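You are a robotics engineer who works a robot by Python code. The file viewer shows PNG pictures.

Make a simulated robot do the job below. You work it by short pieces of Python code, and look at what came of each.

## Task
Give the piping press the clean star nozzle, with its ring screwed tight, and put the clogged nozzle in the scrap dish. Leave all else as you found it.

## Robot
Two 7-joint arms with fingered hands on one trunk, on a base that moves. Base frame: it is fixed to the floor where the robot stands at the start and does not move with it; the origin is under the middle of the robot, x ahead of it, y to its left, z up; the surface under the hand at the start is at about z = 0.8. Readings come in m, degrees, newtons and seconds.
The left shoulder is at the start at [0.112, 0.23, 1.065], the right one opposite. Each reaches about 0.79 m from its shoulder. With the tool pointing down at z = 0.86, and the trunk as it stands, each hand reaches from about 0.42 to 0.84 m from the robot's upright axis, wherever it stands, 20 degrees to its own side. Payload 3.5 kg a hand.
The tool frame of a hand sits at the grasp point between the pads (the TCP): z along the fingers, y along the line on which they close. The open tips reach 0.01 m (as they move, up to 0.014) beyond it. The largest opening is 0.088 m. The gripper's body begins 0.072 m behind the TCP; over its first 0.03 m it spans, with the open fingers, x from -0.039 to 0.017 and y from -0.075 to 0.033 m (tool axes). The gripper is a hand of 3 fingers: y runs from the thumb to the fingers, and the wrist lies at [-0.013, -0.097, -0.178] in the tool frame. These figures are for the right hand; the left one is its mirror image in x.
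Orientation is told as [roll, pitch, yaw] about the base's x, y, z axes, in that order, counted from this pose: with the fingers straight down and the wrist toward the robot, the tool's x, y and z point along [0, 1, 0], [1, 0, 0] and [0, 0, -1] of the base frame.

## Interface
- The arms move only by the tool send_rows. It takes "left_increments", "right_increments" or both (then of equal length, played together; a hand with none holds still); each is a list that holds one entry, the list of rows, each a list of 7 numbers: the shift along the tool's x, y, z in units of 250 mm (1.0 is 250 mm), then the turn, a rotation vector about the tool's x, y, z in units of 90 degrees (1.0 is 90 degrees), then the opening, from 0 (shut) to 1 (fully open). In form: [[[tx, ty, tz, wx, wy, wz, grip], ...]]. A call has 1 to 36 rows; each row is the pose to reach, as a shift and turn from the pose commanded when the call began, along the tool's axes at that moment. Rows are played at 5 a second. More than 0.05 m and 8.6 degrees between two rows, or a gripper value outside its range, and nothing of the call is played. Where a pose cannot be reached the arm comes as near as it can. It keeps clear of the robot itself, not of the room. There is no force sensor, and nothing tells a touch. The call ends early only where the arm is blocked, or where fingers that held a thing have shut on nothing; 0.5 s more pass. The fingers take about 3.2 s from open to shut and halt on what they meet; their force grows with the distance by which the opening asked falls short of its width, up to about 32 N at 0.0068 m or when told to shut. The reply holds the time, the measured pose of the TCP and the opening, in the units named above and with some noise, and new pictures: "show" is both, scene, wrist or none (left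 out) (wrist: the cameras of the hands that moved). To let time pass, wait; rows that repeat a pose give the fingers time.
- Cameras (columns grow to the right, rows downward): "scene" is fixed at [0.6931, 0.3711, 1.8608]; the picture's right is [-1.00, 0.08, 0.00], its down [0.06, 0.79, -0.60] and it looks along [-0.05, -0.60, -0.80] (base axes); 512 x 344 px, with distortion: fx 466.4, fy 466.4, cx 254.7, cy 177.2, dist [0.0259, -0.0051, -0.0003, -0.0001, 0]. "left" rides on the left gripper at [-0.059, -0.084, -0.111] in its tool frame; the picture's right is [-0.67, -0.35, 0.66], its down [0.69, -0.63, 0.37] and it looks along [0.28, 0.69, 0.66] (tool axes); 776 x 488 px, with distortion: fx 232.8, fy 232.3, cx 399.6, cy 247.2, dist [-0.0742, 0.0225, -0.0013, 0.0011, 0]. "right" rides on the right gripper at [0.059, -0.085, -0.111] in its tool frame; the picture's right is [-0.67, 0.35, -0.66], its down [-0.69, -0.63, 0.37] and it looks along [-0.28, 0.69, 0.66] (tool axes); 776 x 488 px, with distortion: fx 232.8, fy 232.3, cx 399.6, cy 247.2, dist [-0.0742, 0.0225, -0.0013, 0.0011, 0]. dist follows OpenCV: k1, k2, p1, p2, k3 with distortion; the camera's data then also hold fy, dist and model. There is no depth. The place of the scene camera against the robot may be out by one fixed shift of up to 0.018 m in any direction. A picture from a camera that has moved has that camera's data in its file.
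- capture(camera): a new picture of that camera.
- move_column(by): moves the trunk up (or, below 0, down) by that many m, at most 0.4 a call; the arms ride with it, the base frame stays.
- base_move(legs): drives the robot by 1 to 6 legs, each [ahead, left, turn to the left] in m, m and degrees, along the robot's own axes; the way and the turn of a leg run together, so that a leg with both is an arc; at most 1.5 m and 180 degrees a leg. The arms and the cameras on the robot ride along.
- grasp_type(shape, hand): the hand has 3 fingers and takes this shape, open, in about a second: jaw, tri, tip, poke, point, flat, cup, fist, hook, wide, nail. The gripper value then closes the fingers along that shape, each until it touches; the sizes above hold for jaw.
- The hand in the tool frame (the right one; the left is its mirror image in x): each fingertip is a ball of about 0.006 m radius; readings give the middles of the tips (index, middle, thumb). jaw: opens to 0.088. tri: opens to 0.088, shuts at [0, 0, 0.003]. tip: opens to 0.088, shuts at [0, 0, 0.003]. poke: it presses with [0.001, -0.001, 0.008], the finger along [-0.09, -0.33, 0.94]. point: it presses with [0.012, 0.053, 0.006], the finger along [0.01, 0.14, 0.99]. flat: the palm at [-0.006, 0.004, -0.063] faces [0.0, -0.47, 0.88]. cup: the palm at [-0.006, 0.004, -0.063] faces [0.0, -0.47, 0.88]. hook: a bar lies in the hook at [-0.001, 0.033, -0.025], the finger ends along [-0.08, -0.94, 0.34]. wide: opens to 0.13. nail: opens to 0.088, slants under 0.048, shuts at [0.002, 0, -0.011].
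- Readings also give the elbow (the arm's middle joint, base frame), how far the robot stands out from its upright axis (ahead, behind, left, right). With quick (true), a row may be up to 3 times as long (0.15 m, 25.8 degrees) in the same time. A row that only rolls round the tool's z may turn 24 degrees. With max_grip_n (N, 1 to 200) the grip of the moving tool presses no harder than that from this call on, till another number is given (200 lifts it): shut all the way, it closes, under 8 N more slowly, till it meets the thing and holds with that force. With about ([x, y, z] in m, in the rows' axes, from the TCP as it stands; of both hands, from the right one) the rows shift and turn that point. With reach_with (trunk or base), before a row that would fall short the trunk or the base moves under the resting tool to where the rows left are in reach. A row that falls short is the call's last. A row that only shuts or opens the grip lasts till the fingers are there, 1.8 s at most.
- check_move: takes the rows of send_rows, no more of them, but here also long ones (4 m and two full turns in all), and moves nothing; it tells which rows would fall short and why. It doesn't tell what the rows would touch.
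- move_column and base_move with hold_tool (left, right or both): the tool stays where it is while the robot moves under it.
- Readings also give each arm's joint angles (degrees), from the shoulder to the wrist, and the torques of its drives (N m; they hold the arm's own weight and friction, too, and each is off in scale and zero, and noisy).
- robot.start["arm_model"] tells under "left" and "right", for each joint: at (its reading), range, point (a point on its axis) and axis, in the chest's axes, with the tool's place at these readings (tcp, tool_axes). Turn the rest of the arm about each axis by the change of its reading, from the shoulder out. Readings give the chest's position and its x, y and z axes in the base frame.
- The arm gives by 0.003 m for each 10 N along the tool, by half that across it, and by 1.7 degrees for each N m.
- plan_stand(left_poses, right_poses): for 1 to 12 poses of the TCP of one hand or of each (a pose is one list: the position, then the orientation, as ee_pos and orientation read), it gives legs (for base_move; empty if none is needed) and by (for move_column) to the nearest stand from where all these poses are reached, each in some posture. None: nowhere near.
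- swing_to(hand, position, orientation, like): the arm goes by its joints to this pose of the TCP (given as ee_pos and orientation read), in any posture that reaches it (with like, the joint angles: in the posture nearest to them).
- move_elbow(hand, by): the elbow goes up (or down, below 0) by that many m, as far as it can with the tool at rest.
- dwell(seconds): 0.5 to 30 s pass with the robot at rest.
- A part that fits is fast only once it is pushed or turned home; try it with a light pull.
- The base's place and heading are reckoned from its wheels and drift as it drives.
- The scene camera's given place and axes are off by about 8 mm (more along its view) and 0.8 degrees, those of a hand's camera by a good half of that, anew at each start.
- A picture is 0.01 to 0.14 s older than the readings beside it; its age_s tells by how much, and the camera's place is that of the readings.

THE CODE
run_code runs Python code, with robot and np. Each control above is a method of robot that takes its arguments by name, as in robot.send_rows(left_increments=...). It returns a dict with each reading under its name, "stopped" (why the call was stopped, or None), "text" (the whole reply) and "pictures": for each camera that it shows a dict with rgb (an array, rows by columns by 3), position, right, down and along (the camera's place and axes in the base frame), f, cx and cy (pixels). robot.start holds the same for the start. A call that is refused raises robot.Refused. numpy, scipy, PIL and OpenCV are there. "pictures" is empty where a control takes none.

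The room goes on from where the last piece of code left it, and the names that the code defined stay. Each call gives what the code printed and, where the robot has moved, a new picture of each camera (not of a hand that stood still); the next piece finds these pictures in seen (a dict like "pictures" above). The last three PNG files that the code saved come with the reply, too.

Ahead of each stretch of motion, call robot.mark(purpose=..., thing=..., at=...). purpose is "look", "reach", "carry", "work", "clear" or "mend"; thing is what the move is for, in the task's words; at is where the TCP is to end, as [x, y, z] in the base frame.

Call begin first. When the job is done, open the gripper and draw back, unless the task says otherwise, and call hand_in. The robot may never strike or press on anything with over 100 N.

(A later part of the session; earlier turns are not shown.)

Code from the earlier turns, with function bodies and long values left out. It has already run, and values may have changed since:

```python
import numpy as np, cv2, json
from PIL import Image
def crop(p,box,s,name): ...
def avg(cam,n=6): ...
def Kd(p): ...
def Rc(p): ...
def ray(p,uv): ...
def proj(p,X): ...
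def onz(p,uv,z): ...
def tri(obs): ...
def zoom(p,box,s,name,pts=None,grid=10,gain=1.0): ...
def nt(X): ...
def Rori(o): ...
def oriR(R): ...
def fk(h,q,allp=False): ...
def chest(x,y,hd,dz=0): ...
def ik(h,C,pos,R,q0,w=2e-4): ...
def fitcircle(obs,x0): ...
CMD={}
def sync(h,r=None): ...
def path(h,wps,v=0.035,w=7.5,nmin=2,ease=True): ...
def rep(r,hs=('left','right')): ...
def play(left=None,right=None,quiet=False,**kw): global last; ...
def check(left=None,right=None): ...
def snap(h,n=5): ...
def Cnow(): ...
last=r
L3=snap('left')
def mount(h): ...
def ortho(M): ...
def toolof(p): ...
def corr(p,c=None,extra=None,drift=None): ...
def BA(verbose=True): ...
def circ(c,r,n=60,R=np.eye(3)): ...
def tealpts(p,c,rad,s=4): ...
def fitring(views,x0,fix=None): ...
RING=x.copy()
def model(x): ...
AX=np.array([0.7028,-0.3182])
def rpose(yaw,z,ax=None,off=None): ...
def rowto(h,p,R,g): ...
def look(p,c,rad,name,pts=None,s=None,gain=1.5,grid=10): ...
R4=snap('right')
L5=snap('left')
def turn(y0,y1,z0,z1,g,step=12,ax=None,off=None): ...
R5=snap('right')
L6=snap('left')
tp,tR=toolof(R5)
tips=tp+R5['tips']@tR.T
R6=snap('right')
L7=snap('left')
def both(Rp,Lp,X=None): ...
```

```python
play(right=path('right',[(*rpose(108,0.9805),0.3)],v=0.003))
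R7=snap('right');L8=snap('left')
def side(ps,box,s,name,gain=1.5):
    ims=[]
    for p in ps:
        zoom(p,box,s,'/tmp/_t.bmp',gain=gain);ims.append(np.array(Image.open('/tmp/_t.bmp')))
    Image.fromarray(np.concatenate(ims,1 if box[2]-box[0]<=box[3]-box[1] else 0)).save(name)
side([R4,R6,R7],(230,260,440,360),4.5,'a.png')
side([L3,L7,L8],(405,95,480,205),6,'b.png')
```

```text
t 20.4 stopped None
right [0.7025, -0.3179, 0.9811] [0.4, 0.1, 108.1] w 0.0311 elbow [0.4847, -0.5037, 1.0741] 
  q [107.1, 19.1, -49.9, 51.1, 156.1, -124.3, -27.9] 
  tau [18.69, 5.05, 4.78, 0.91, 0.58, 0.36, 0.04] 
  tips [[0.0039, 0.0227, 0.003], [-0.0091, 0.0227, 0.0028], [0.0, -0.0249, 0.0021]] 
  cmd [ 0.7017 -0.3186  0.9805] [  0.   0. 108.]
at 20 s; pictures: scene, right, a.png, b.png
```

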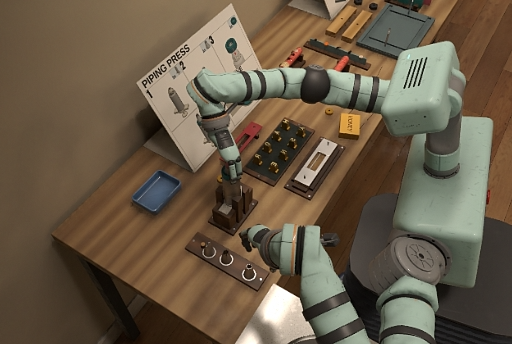

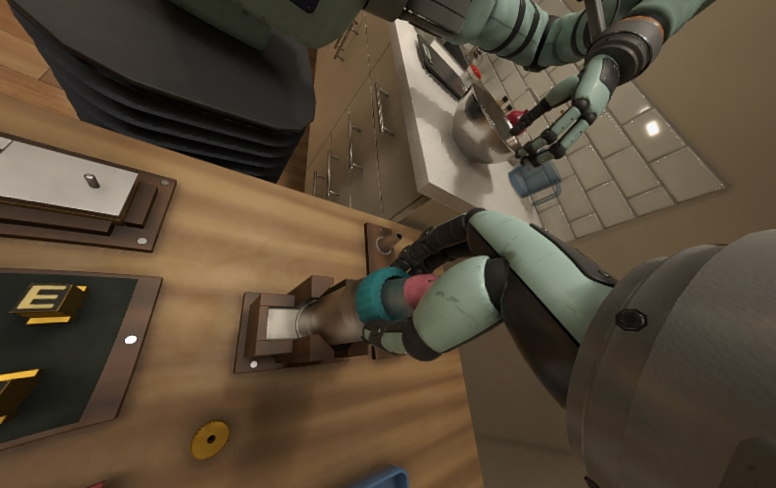

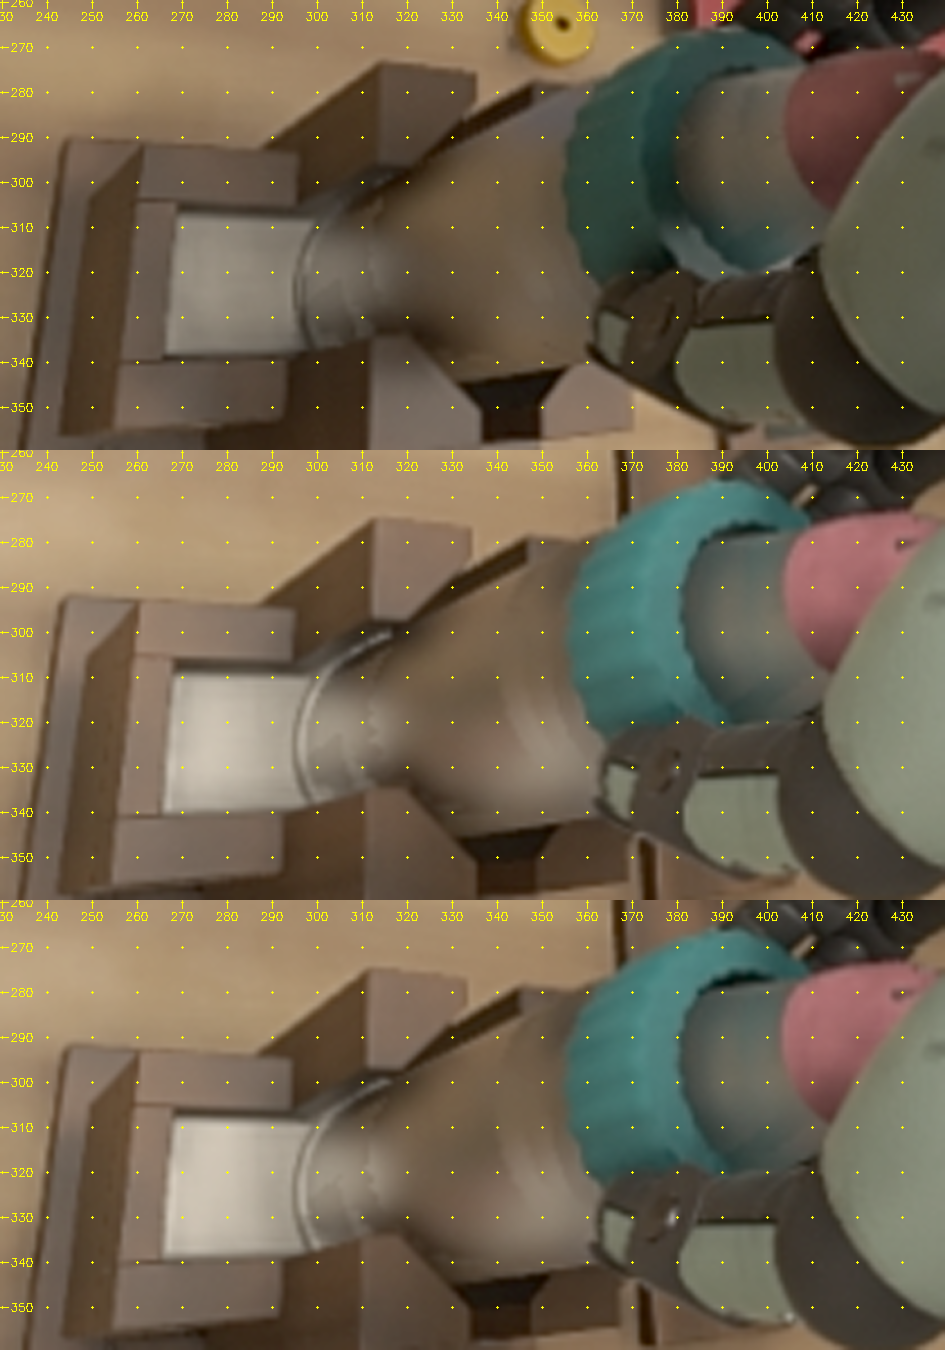

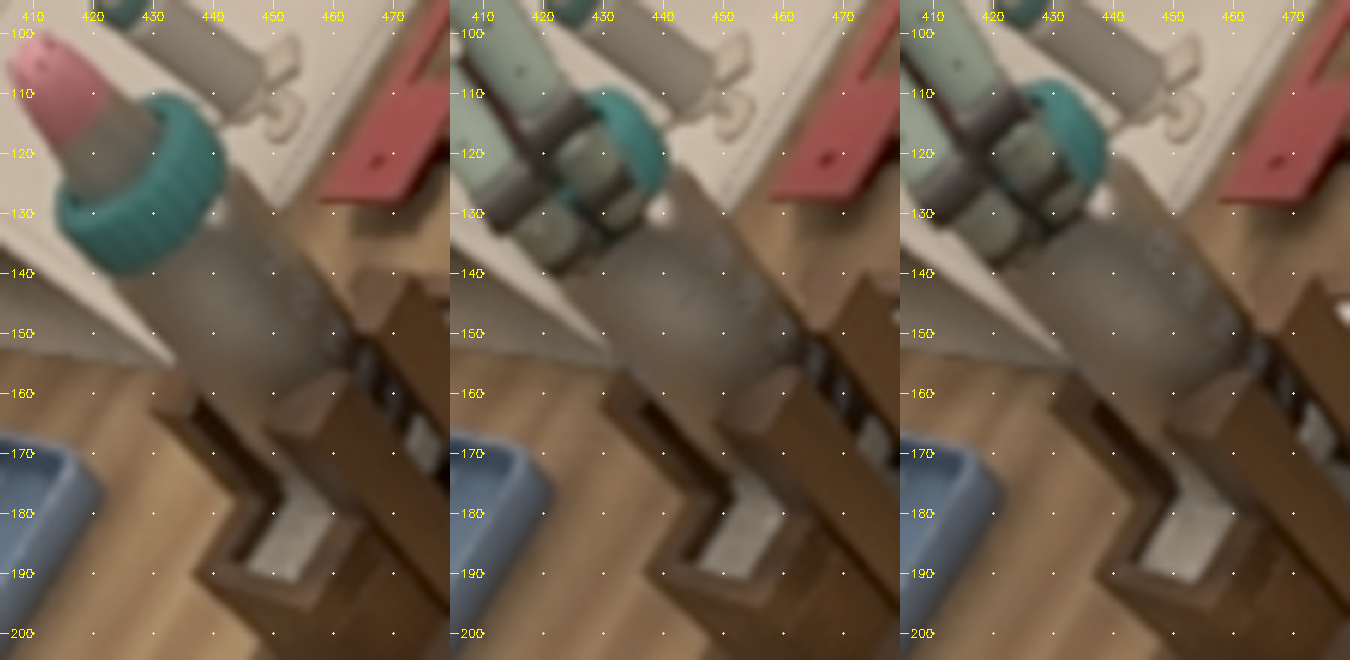

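```python
robot.mark(purpose='work',thing='ring of the piping press',at=rpose(108,0.979)[0].round(4).tolist())
rows=path('right',[(*rpose(108,0.9762),0.3)],v=0.005,nmin=1);rows+=[rows[-1][:6]+[0.68]]
play(right=rows)
play(right=turn(108,-72,0.9762,0.9768,0.68,step=18))
R8=snap('right');L9=snap('left')
play(right=[[0,0,0,0,0,0,0.3]])
R9=snap('right')
if abs(last['right_width']-0.034)<0.004:
    play(right=turn(-72,108,0.9768,0.979,0.3,step=15))
    R10=snap('right');L10=snap('left')
    side([R6,R9,R10],(230,260,440,360),4.5,'a.png')
    side([L7,L9,L10],(405,95,480,205),6,'b.png')
```

```text
t 21.8 stopped None
right [0.7015, -0.3179, 0.9763] [0.4, 0.1, 108.0] w 0.058 elbow [0.4841, -0.5056, 1.0709] 
  q [106.6, 19.2, -49.9, 51.5, 155.5, -123.8, -28.2] 
  tau [16.76, 4.41, 4.21, 1.26, 0.35, 0.28, 0.03] 
  tips [[0.0051, 0.0352, 0.003], [-0.009, 0.0359, 0.0027], [0.0, -0.0363, 0.0015]] 
  cmd [ 0.7017 -0.3186  0.9762] [  0.   0. 108.]
t 24.3 stopped None
right [0.704, -0.3177, 0.9778] [0.1, 0.2, -72.0] w 0.0578 elbow [0.457, -0.4276, 1.2165] 
  q [140.1, 16.5, -101.3, 72.8, 139.1, -116.3, 163.0] 
  tau [14.0, 6.09, 3.54, -3.69, -0.33, -0.29, 0.01] 
  tips [[0.0051, 0.0352, 0.003], [-0.009, 0.0359, 0.0027], [0.0, -0.0363, 0.0015]] 
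  cmd [ 0.7039 -0.3178  0.9768] [  0.   0. -72.]
t 25.6 stopped None
right [0.7043, -0.3174, 0.9773] [0.1, 0.2, -71.9] w 0.0332 elbow [0.4569, -0.4273, 1.216] 
  q [140.1, 16.3, -101.3, 72.6, 139.2, -116.4, 163.0] 
  tau [13.1, 7.14, 3.19, -3.75, -0.36, -0.54, -0.02] 
  tips [[0.0053, 0.0231, 0.0031], [-0.0084, 0.0252, 0.0028], [0.0001, -0.0231, 0.0029]] 
  cmd [ 0.7039 -0.3178  0.9768] [  0.   0. -72.]
t 28.5 stopped None
right [0.7016, -0.3189, 0.9783] [0.1, -0.1, 107.9] w 0.032 elbow [0.4833, -0.5104, 1.0747] 
  q [107.1, 19.7, -50.7, 51.8, 156.3, -123.1, -28.6] 
  tau [16.96, 4.15, 4.5, 1.58, 0.58, 0.59, 0.01] 
  tips [[0.0053, 0.0231, 0.0031], [-0.0084, 0.0252, 0.0028], [0.0001, -0.0231, 0.0029]] 
  cmd [ 0.7017 -0.3186  0.979 ] [  0.   0. 108.]
at 28 s; pictures: scene, a.png, b.png
```

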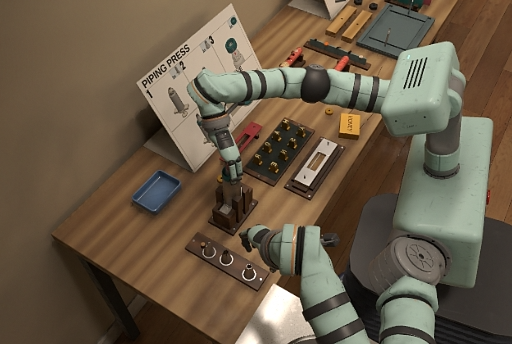

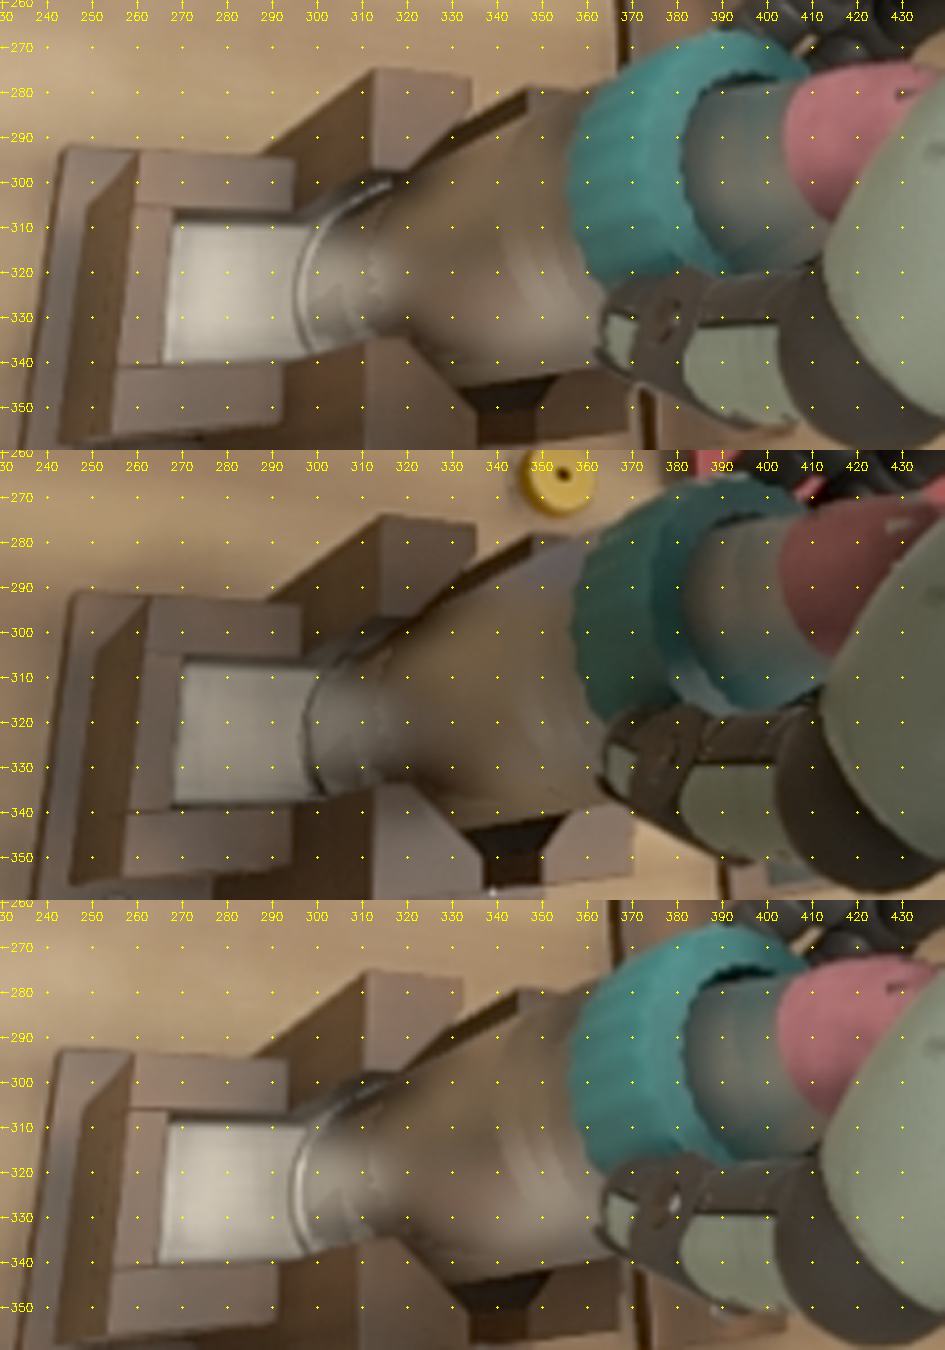

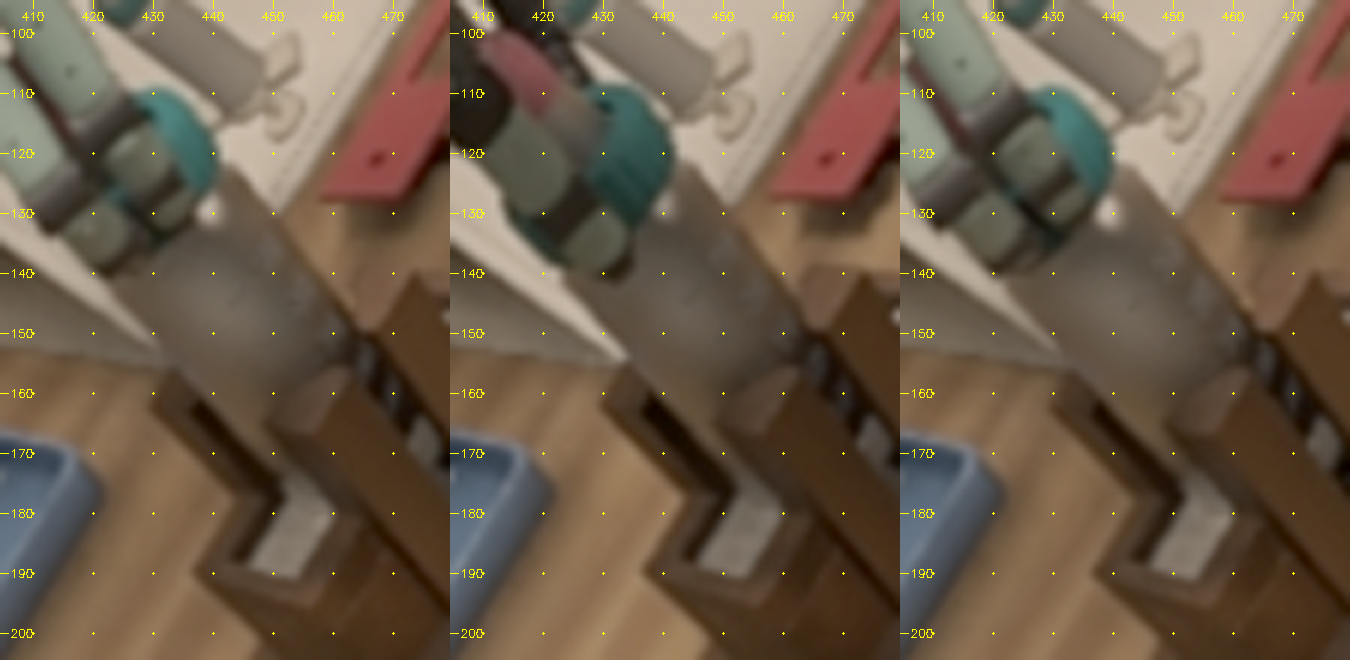

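```python
play(right=path('right',[(*rpose(108,0.983),0.3)],v=0.003))
R11=snap('right');L11=snap('left')
side([R10,R11],(230,260,440,360),5,'a.png')
side([L9,L10,L11],(405,95,480,205),6,'b.png')
```

```text
t 29.2 stopped None
right [0.7016, -0.3175, 0.982] [0.2, 0.1, 107.8] w 0.032 elbow [0.484, -0.5074, 1.0807] 
  q [107.5, 19.7, -50.8, 51.6, 156.6, -123.4, -28.2] 
  tau [18.27, 4.67, 5.23, 1.19, 0.71, 0.55, 0.05] 
  tips [[0.0053, 0.0231, 0.0031], [-0.0084, 0.0252, 0.0028], [0.0001, -0.0231, 0.0029]] 
  cmd [ 0.7017 -0.3186  0.983 ] [  0.   0. 108.]
at 29 s; pictures: scene, a.png, b.png
```

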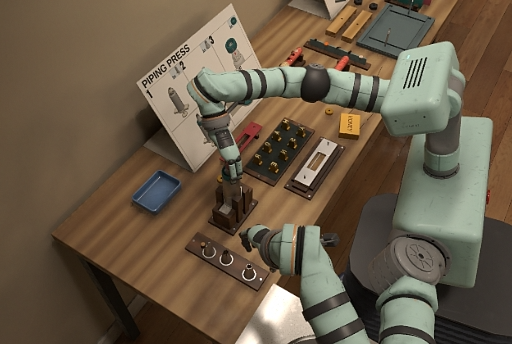

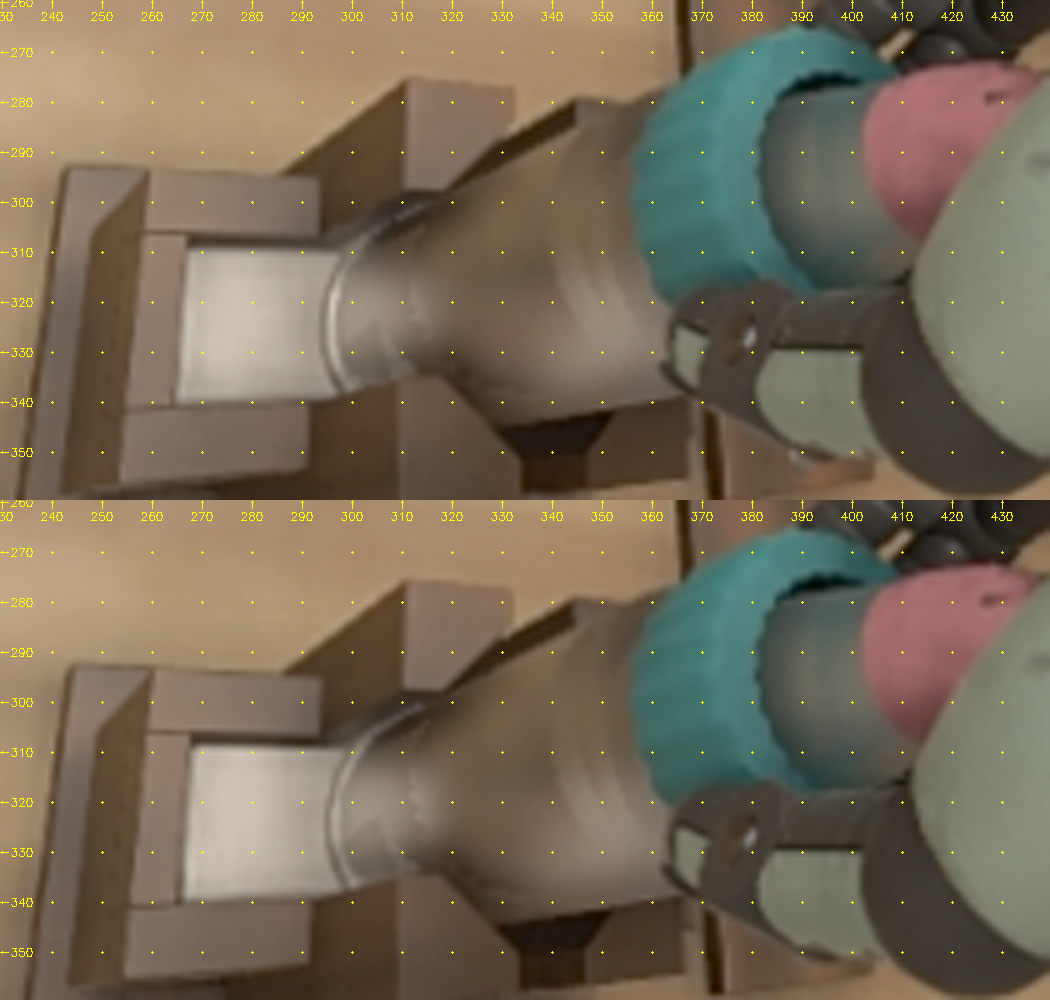

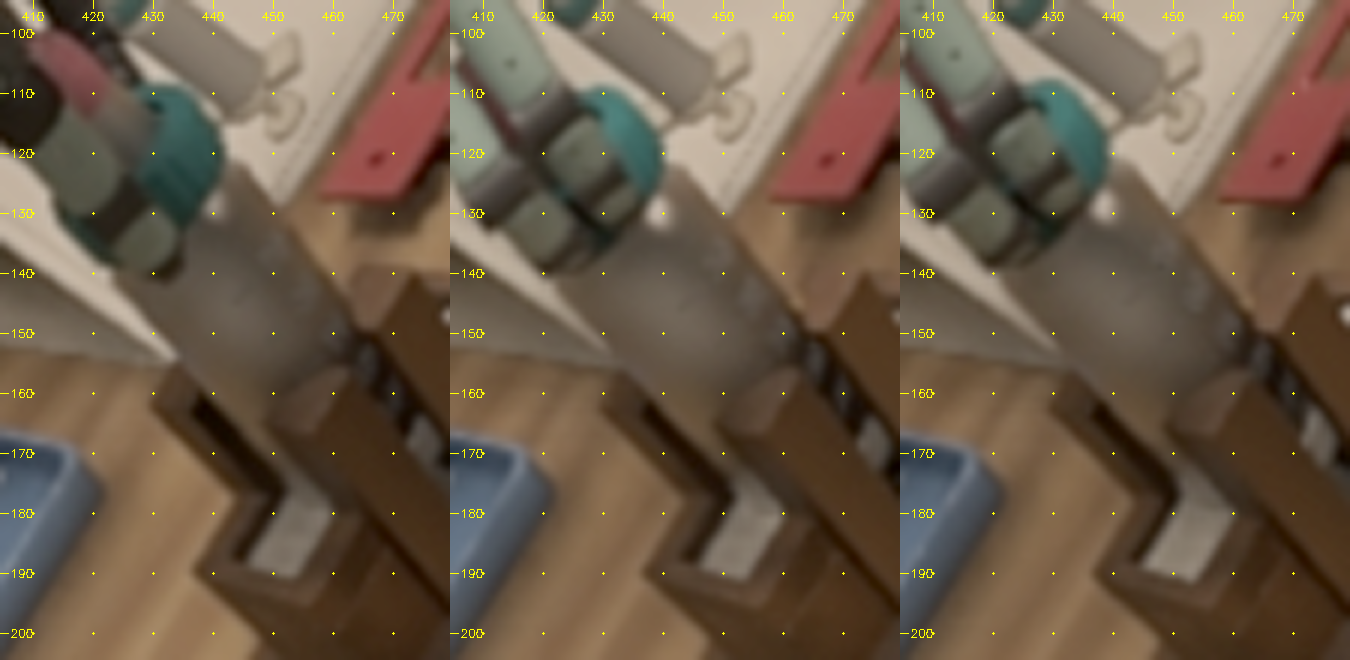

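```python
def stroke(z):
    robot.mark(purpose='work',thing='ring of the piping press',at=rpose(108,z+0.0055)[0].round(4).tolist())
    rows=path('right',[(*rpose(108,z-0.0003),0.3)],v=0.006,nmin=1);rows+=[rows[-1][:6]+[0.66]]
    play(right=rows,quiet=True)
    play(right=turn(108,-72,z-0.0003,z,0.66,step=18),quiet=True)
    Ra=snap('right');La=snap('left')
    play(right=[[0,0,0,0,0,0,0.3]])
    assert abs(last['right_width']-0.034)<0.004
    rows=turn(-72,108,z,z+0.002,0.3,step=15)
    y=list(rows[-1]);y[2]-=0.0035/0.25;rows.append(y)
    play(right=rows)
    return Ra,La,snap('right'),snap('left')
R12,L12,R13,L13=stroke(0.9780)
side([R11,R12,R13],(230,260,440,360),4.5,'a.png')
side([L11,L12,L13],(405,95,480,205),6,'b.png')
```

```text
t 34.5 stopped None
right [0.7036, -0.3186, 0.9775] [0.0, 0.0, -72.0] w 0.0324 elbow [0.4535, -0.4276, 1.2188] 
  q [141.1, 16.2, -102.4, 72.5, 139.9, -115.7, 162.3] 
  tau [14.36, 6.56, 3.69, -4.05, -0.32, -0.39, 0.03] 
  tips [[0.005, 0.0225, 0.0033], [-0.0105, 0.0243, 0.0029], [0.0008, -0.0236, 0.0023]] 
  cmd [ 0.7039 -0.3178  0.978 ] [  0.   0. -72.]
t 37.6 stopped None
right [0.702, -0.3191, 0.9818] [0.1, -0.2, 108.1] w 0.0313 elbow [0.4842, -0.5041, 1.0769] 
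  q [107.6, 19.6, -51.0, 51.1, 156.9, -123.4, -28.7] 
  tau [18.78, 4.01, 4.77, 1.25, 0.54, 0.54, 0.05] 
  tips [[0.005, 0.0225, 0.0033], [-0.0105, 0.0243, 0.0029], [-0.0001, -0.0244, 0.0015]] 
  cmd [ 0.7017 -0.3186  0.9835] [  0.   0. 108.]
at 38 s; pictures: scene, a.png, b.png
```

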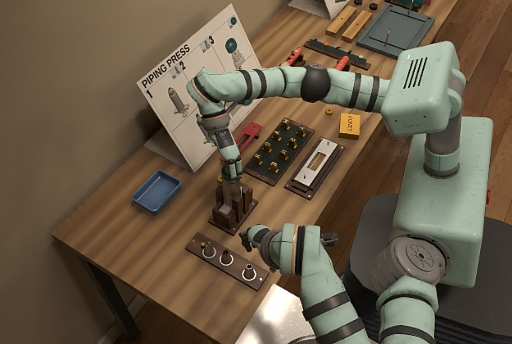

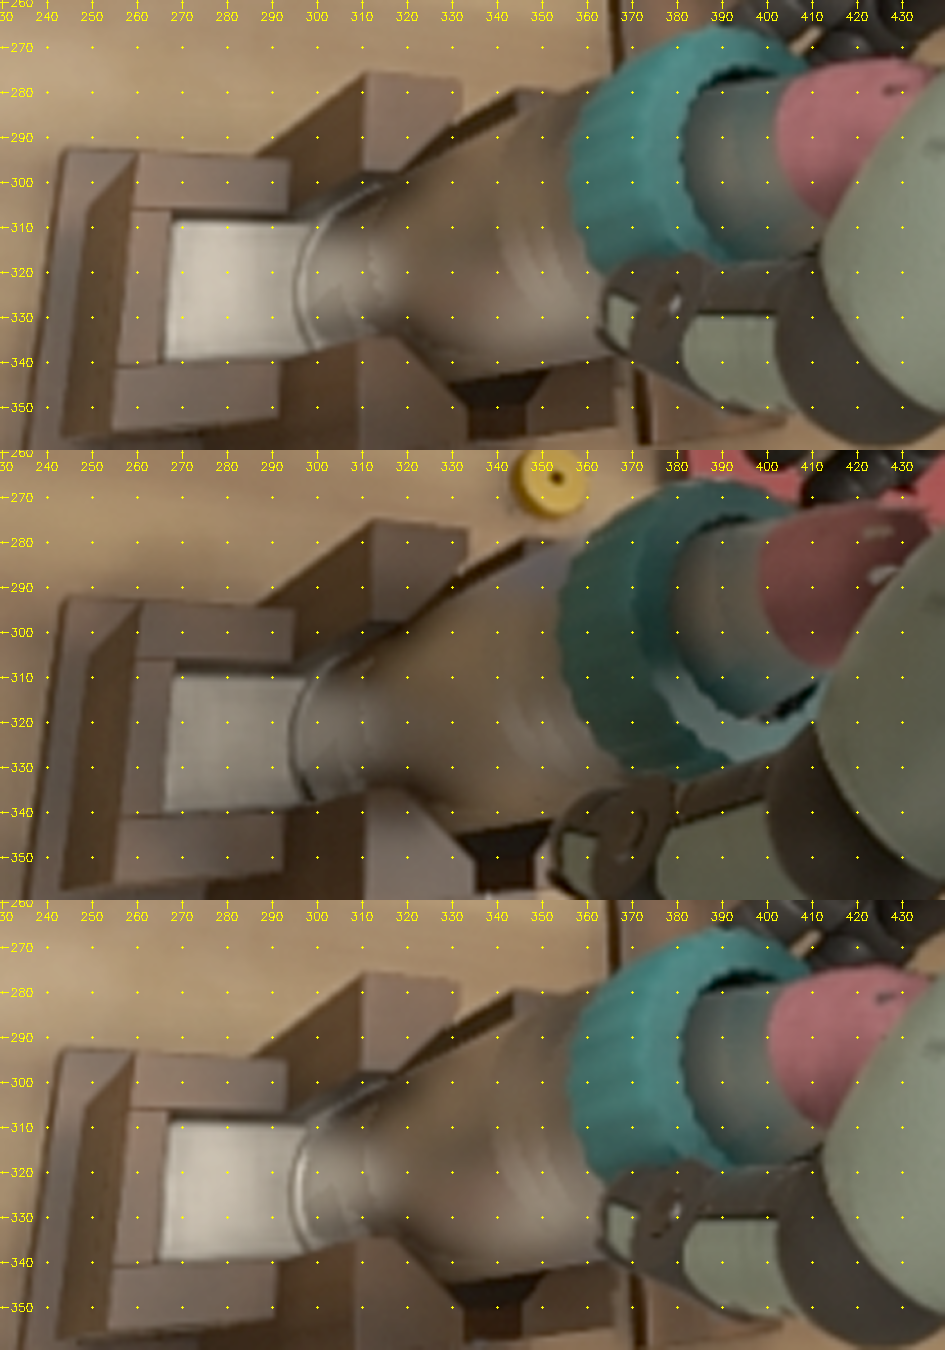

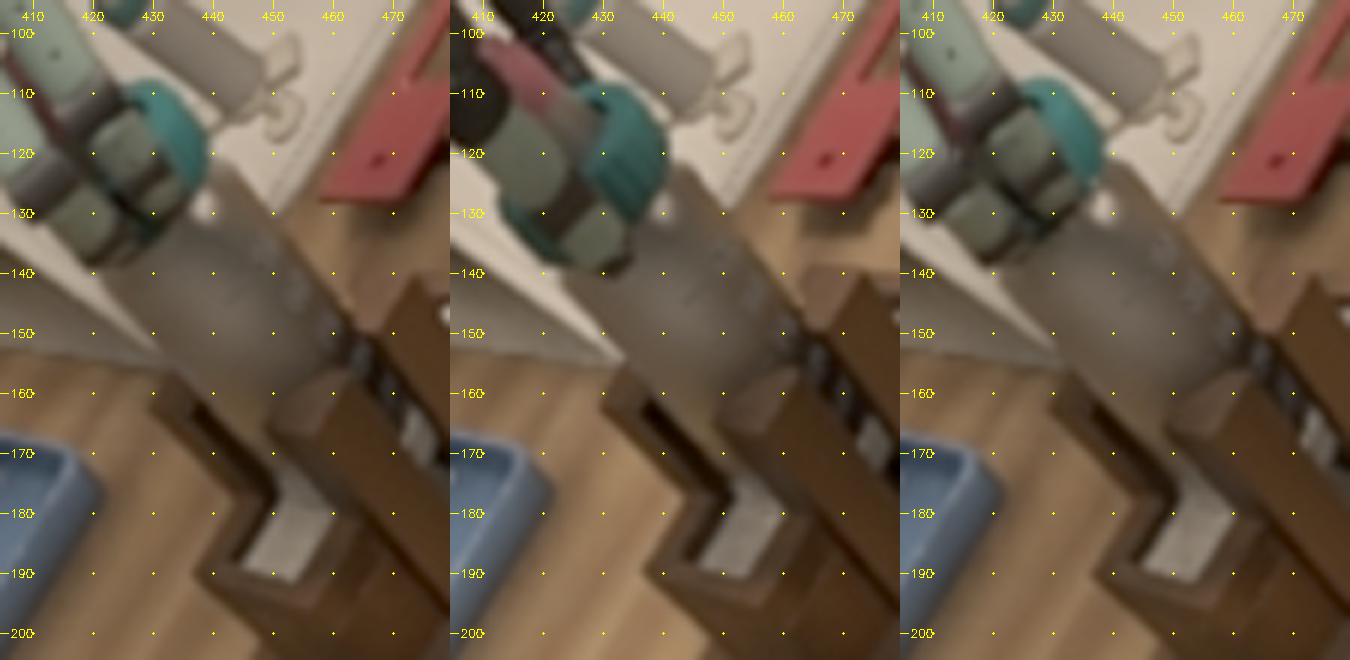

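```python
R14,L14,R15,L15=stroke(0.9795)
side([R13,R14,R15],(230,260,440,360),4.5,'a.png')
side([L13,L14,L15],(405,95,480,205),6,'b.png')
```

```text
t 42.8 stopped None
right [0.703, -0.3172, 0.9798] [0.0, -0.1, -72.1] w 0.0319 elbow [0.4582, -0.4281, 1.2187] 
  q [140.7, 16.2, -101.6, 72.2, 139.8, -116.8, 162.9] 
  tau [13.78, 6.71, 3.6, -3.65, -0.24, -0.34, -0.03] 
  tips [[0.0045, 0.0229, 0.0026], [-0.0091, 0.0244, 0.0032], [0.0005, -0.0237, 0.0034]] 
  cmd [ 0.7039 -0.3178  0.9795] [  0.   0. -72.]
t 45.6 stopped None
right [0.7028, -0.3179, 0.983] [0.1, -0.3, 108.4] w 0.0311 elbow [0.4869, -0.5035, 1.075] 
  q [107.5, 18.9, -49.6, 50.4, 156.7, -124.9, -28.0] 
  tau [18.76, 4.89, 4.61, 1.53, 0.52, 0.54, 0.05] 
  tips [[0.0045, 0.0229, 0.0026], [-0.0092, 0.0241, 0.0036], [0.0003, -0.0236, 0.0023]] 
  cmd [ 0.7017 -0.3186  0.985 ] [  0.   0. 108.]
at 46 s; pictures: scene, a.png, b.png
```

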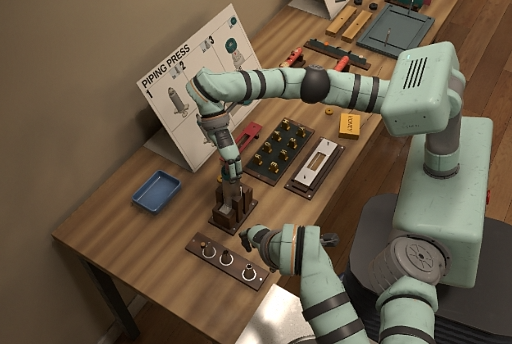

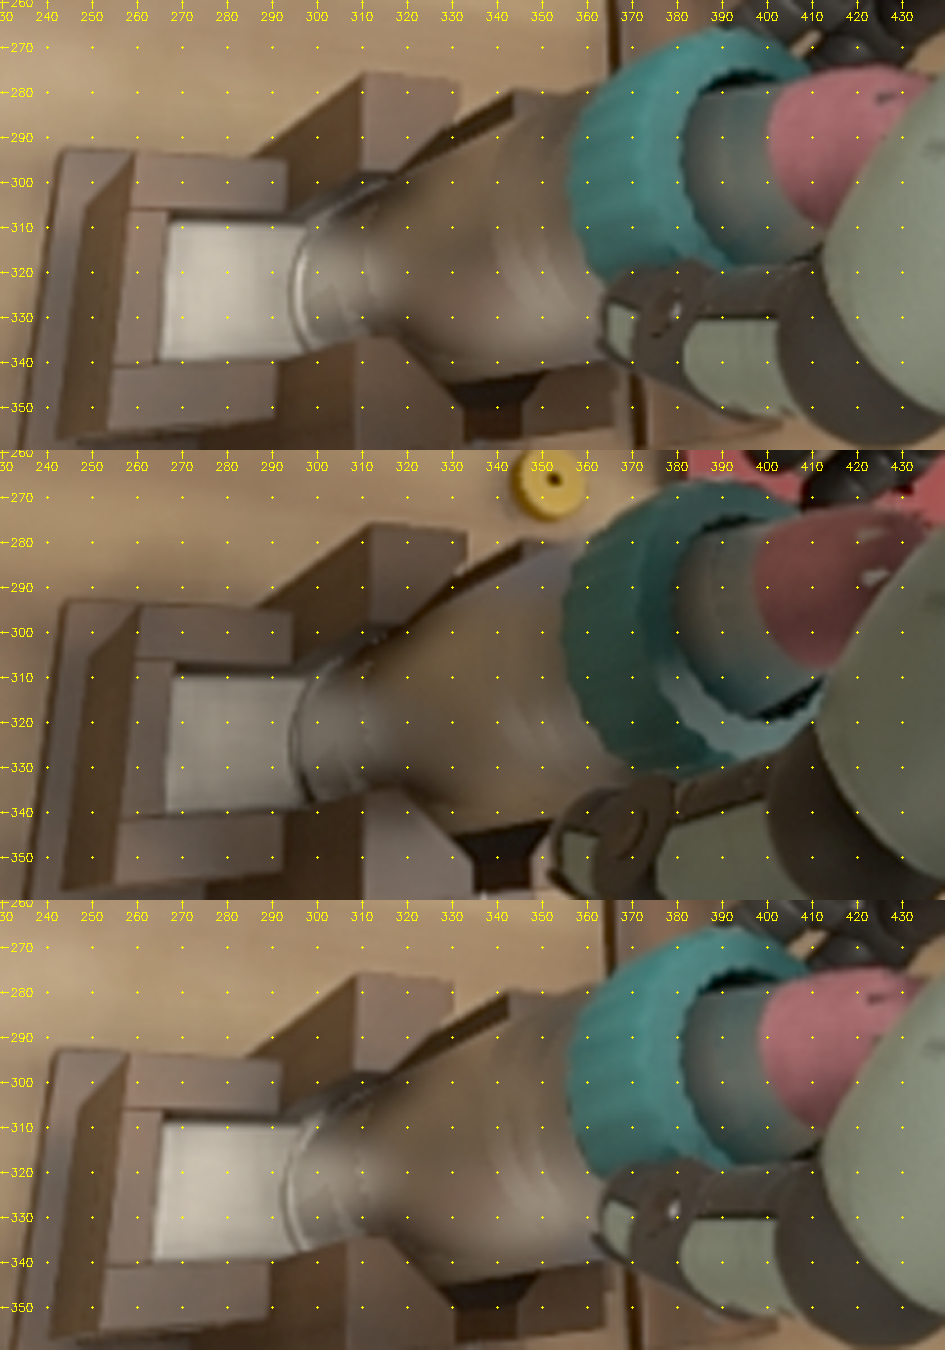

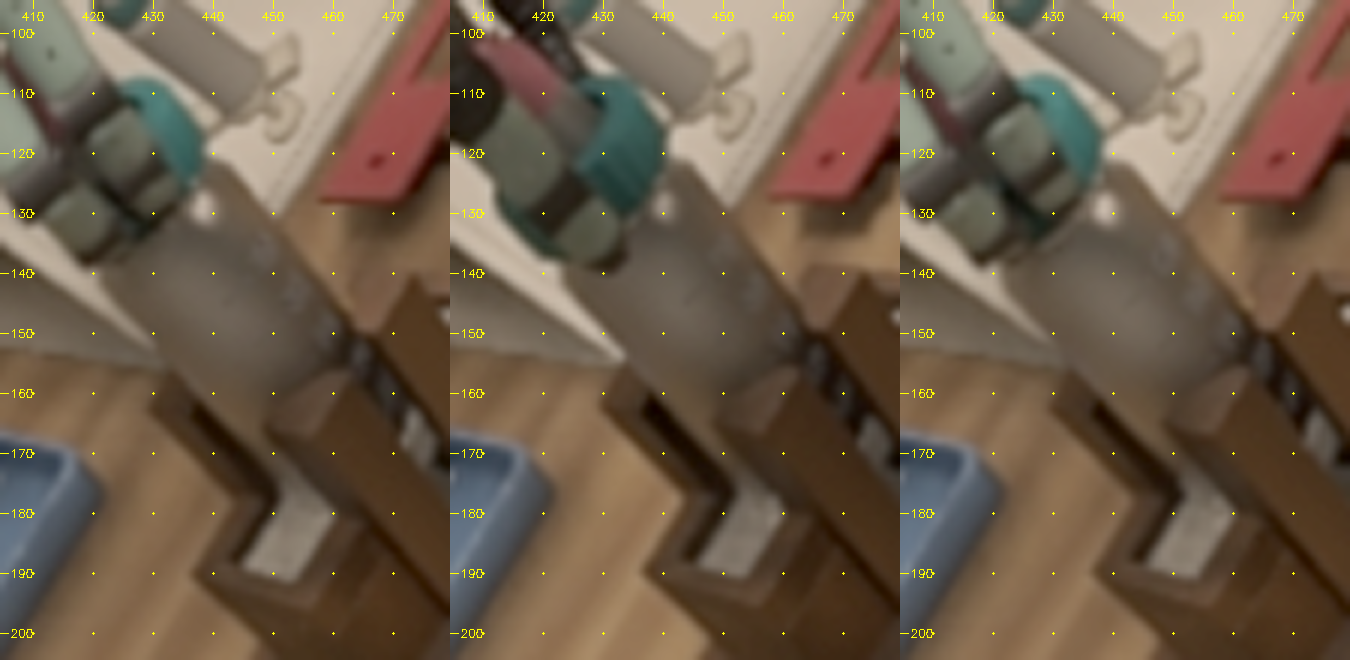

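```python
def shift(pa,pb,box,s=8,m=8):
    A=cv2.resize(pa['rgb'][box[1]:box[3],box[0]:box[2]],None,fx=s,fy=s,interpolation=cv2.INTER_CUBIC)
    B=cv2.resize(pb['rgb'][box[1]-m:box[3]+m,box[0]-m:box[2]+m],None,fx=s,fy=s,interpolation=cv2.INTER_CUBIC)
    r=cv2.matchTemplate(B,A,cv2.TM_CCOEFF_NORMED);_,v,_,l=cv2.minMaxLoc(r);return np.array(l)/s-m,round(v,2)
q=corr(R6);print(proj(q,[[*AX,0.998],[*AX,0.997],[*AX,0.86],[*AX,0.859]]))
for n,p in (('R7',R7),('R10',R10),('R11',R11),('R13',R13),('R15',R15)):
    print(n,toolof(p)[0].round(4),'pink',shift(R6,p,(398,280,414,300)),'ring',shift(R6,p,(352,272,390,312)))
for n,p in (('L7',L7),('L8',L8),('L9',L9),('L10',L10),('L11',L11),('L12',L12),('L13',L13),('L14',L14),('L15',L15)):
    print(n,'shoulder',shift(L7,p,(436,126,444,134),m=3)[0]-shift(L7,p,(460,112,490,135),m=3)[0],'wing',shift(L7,p,(471,163,479,172),m=3)[0]-shift(L7,p,(460,112,490,135),m=3)[0])
print(toolof(R6)[0])
```

```text
[[414.40846861 292.8002416 ]
 [413.21727861 293.21727908]
 [317.53854234 325.98675539]
 [317.13335632 326.12271242]]
R7 [ 0.7019 -0.3176  0.9812] pink (array([-0.5  , -0.125]), 1.0) ring (array([-0.5 , -0.25]), 0.99)
R10 [ 0.7011 -0.3179  0.9783] pink (array([-1.75 , -0.875]), 0.99) ring (array([-0.25 , -1.125]), 0.95)
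R11 [ 0.7016 -0.3186  0.9816] pink (array([-2.   , -0.125]), 0.99) ring (array([-0.375, -0.875]), 0.97)
R13 [ 0.7011 -0.3182  0.9825] pink (array([-3.625,  0.875]), 0.99) ring (array([-0.625,  0.   ]), 0.95)
R15 [ 0.7022 -0.318   0.9832] pink (array([-5.5  ,  1.125]), 0.99) ring (array([-0.75 , -0.125]), 0.93)
L7 shoulder [0. 0.] wing [0. 0.]
L8 shoulder [-1.375 -1.75 ] wing [-1.375 -2.125]
L9 shoulder [ 1.    -0.375] wing [0. 0.]
L10 shoulder [-0.25   0.125] wing [ 0.    -0.125]
L11 shoulder [-1. -1.] wing [-1.125 -1.75 ]
L12 shoulder [ 0.625 -0.125] wing [0.125 0.   ]
L13 shoulder [-1.125 -0.75 ] wing [-1.    -1.625]
L14 shoulder [ 0.625 -0.5  ] wing [0. 0.]
L15 shoulder [-1.   -0.25] wing [-0.625 -1.   ]
[ 0.70066038 -0.31684286  0.97729722]
at 46 s; pictures: none, as the robot has not moved
```

```python
R16,L16,R17,L17=stroke(0.9810)
def status(R,L):
    print(toolof(R)[0].round(4),'pink',shift(R15,R,(393,280,409,300)),'ring',shift(R15,R,(352,272,390,312)),'wing',shift(L7,L,(471,163,479,172),m=3)[0]-shift(L7,L,(460,112,490,135),m=3)[0])
status(R17,L17)
side([R15,R16,R17],(230,260,440,360),4.5,'a.png')
side([L15,L16,L17],(405,95,480,205),6,'b.png')
```

```text
t 50.8 stopped None
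right [0.7034, -0.3178, 0.9812] [-0.1, -0.2, -72.0] w 0.0336 elbow [0.4527, -0.424, 1.2203] 
  q [141.7, 16.1, -102.6, 72.3, 140.4, -115.9, 162.1] 
  tau [13.95, 6.98, 3.64, -3.31, -0.35, -0.23, 0.03] 
  tips [[0.0055, 0.0227, 0.0029], [-0.01, 0.0224, 0.0039], [0.0002, -0.0256, 0.003]] 
  cmd [ 0.7039 -0.3178  0.981 ] [  0.   0. -72.]
t 53.9 stopped None
right [0.702, -0.319, 0.9859] [0.1, 0.0, 107.8] w 0.0313 elbow [0.4839, -0.5035, 1.0805] 
  q [107.8, 19.4, -50.1, 50.8, 156.8, -124.4, -27.7] 
  tau [18.62, 4.24, 4.76, 1.06, 0.41, 0.42, 0.06] 
  tips [[0.0051, 0.0233, 0.0032], [-0.01, 0.0224, 0.0039], [-0.0011, -0.0252, 0.002]] 
  cmd [ 0.7017 -0.3186  0.9865] [  0.   0. 108.]
[ 0.7017 -0.3182  0.9864] pink (array([-0.875,  1.75 ]), 0.99) ring (array([0.5 , 1.25]), 0.98) wing [-1.125 -1.75 ]
at 54 s; pictures: scene, a.png, b.png
```

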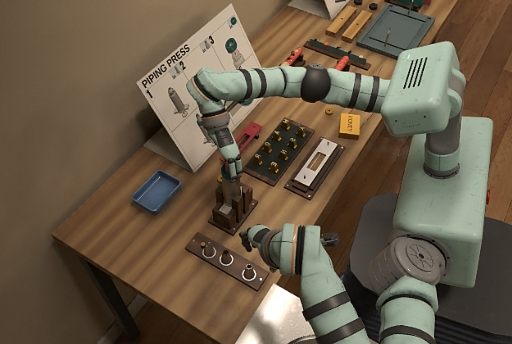

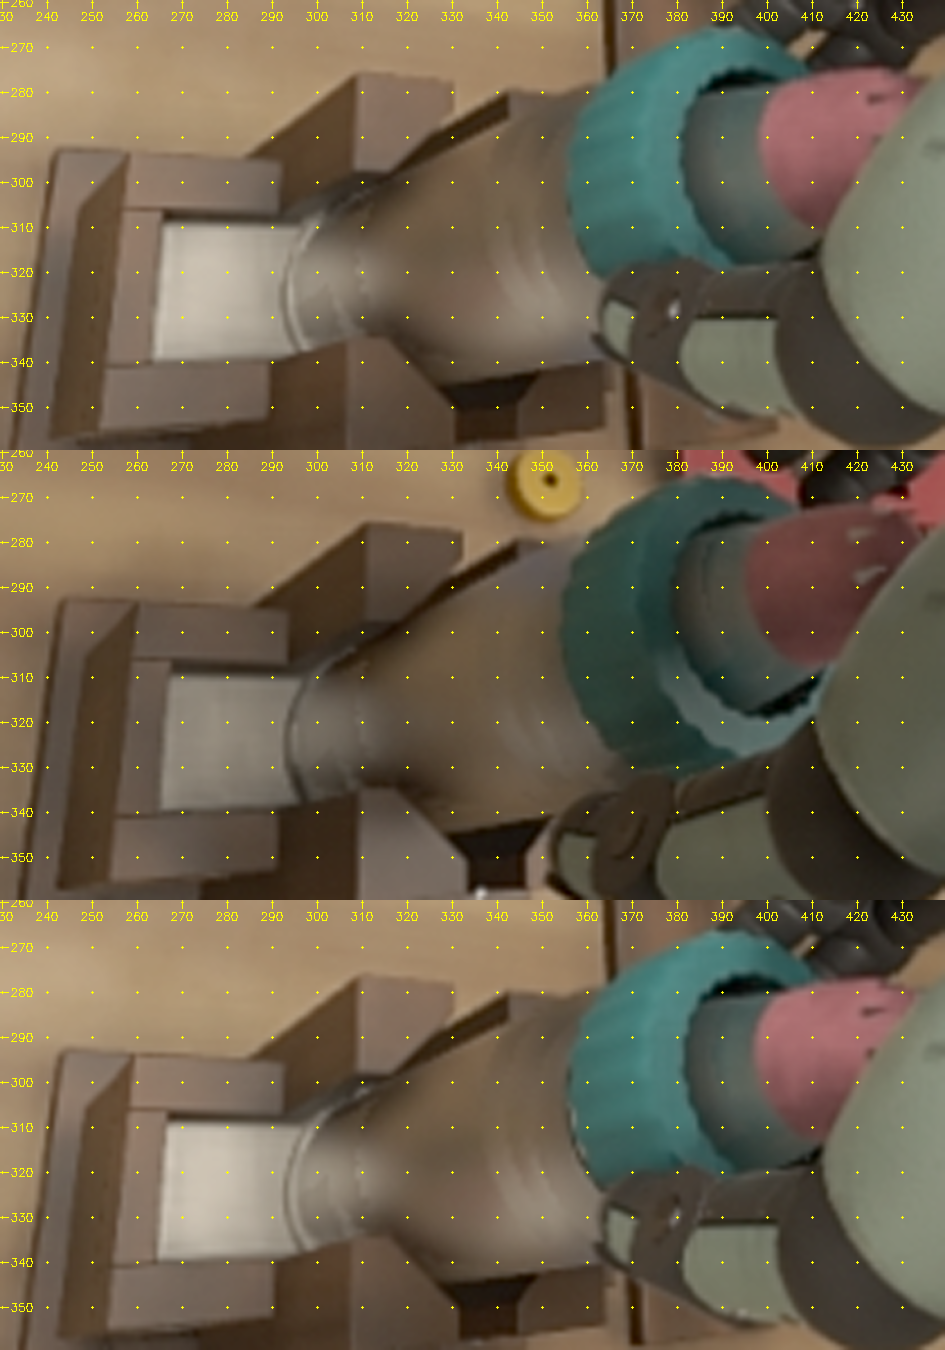

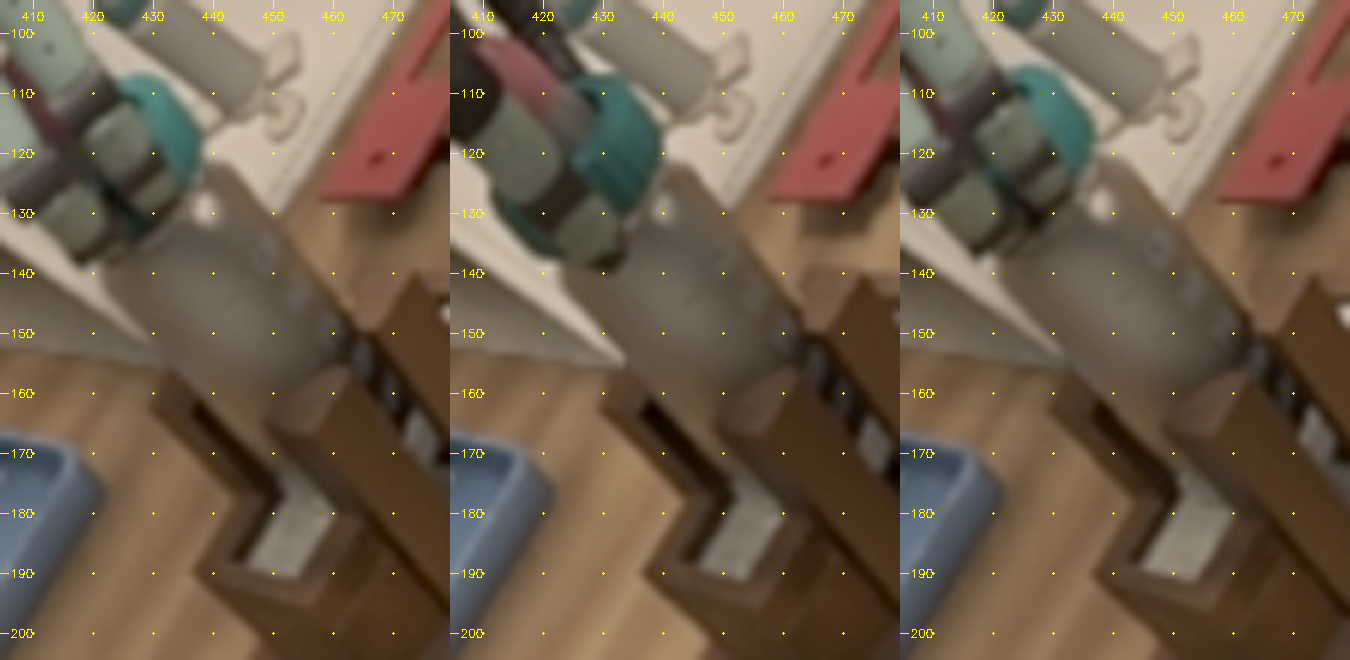

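```python
R18,L18,R19,L19=stroke(0.9825)
status(R18,L18);status(R16,L16);status(R14,L14)
status(R19,L19)
side([R17,R18,R19],(230,260,440,360),4.5,'a.png')
side([L17,L18,L19],(405,95,480,205),6,'b.png')
```

```text
t 58.9 stopped None
right [0.7033, -0.3178, 0.9825] [0.0, 0.3, -72.1] w 0.0324 elbow [0.4517, -0.4219, 1.2215] 
  q [142.0, 16.3, -103.0, 72.1, 140.7, -115.2, 161.5] 
  tau [13.34, 7.29, 3.53, -3.53, -0.34, -0.39, -0.01] 
  tips [[0.0047, 0.0243, 0.0029], [-0.0096, 0.0244, 0.0022], [0.0009, -0.0242, 0.0014]] 
  cmd [ 0.7039 -0.3178  0.9825] [  0.   0. -72.]
t 61.8 stopped None
right [0.7008, -0.318, 0.9895] [0.1, -0.1, 108.3] w 0.0315 elbow [0.4852, -0.5063, 1.0792] 
  q [108.6, 19.9, -50.8, 51.2, 157.9, -124.2, -27.9] 
  tau [17.2, 3.68, 4.1, 0.9, 0.26, 0.35, 0.04] 
  tips [[0.0061, 0.0231, 0.0026], [-0.0096, 0.0244, 0.0022], [-0.0023, -0.0238, 0.0012]] 
  cmd [ 0.7017 -0.3186  0.988 ] [  0.   0. 108.]
[ 0.7035 -0.318   0.9843] pink (array([-5.875, -0.75 ]), 0.89) ring (array([-1.375,  0.875]), 0.49) wing [0.    0.125]
[ 0.703  -0.3184  0.9814] pink (array([-4.625, -3.25 ]), 0.81) ring (array([-1.625, -0.75 ]), 0.48) wing [0.125 0.125]
[ 0.7033 -0.3169  0.9803] pink (array([-3.875, -1.75 ]), 0.76) ring (array([-1.875, -0.5  ]), 0.45) wing [0. 0.]
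[ 0.6998 -0.317   0.9882] pink (array([-8.  ,  0.75]), 0.91) ring (array([1., 0.]), 0.71) wing [0. 0.]
at 62 s; pictures: scene, a.png, b.png
```

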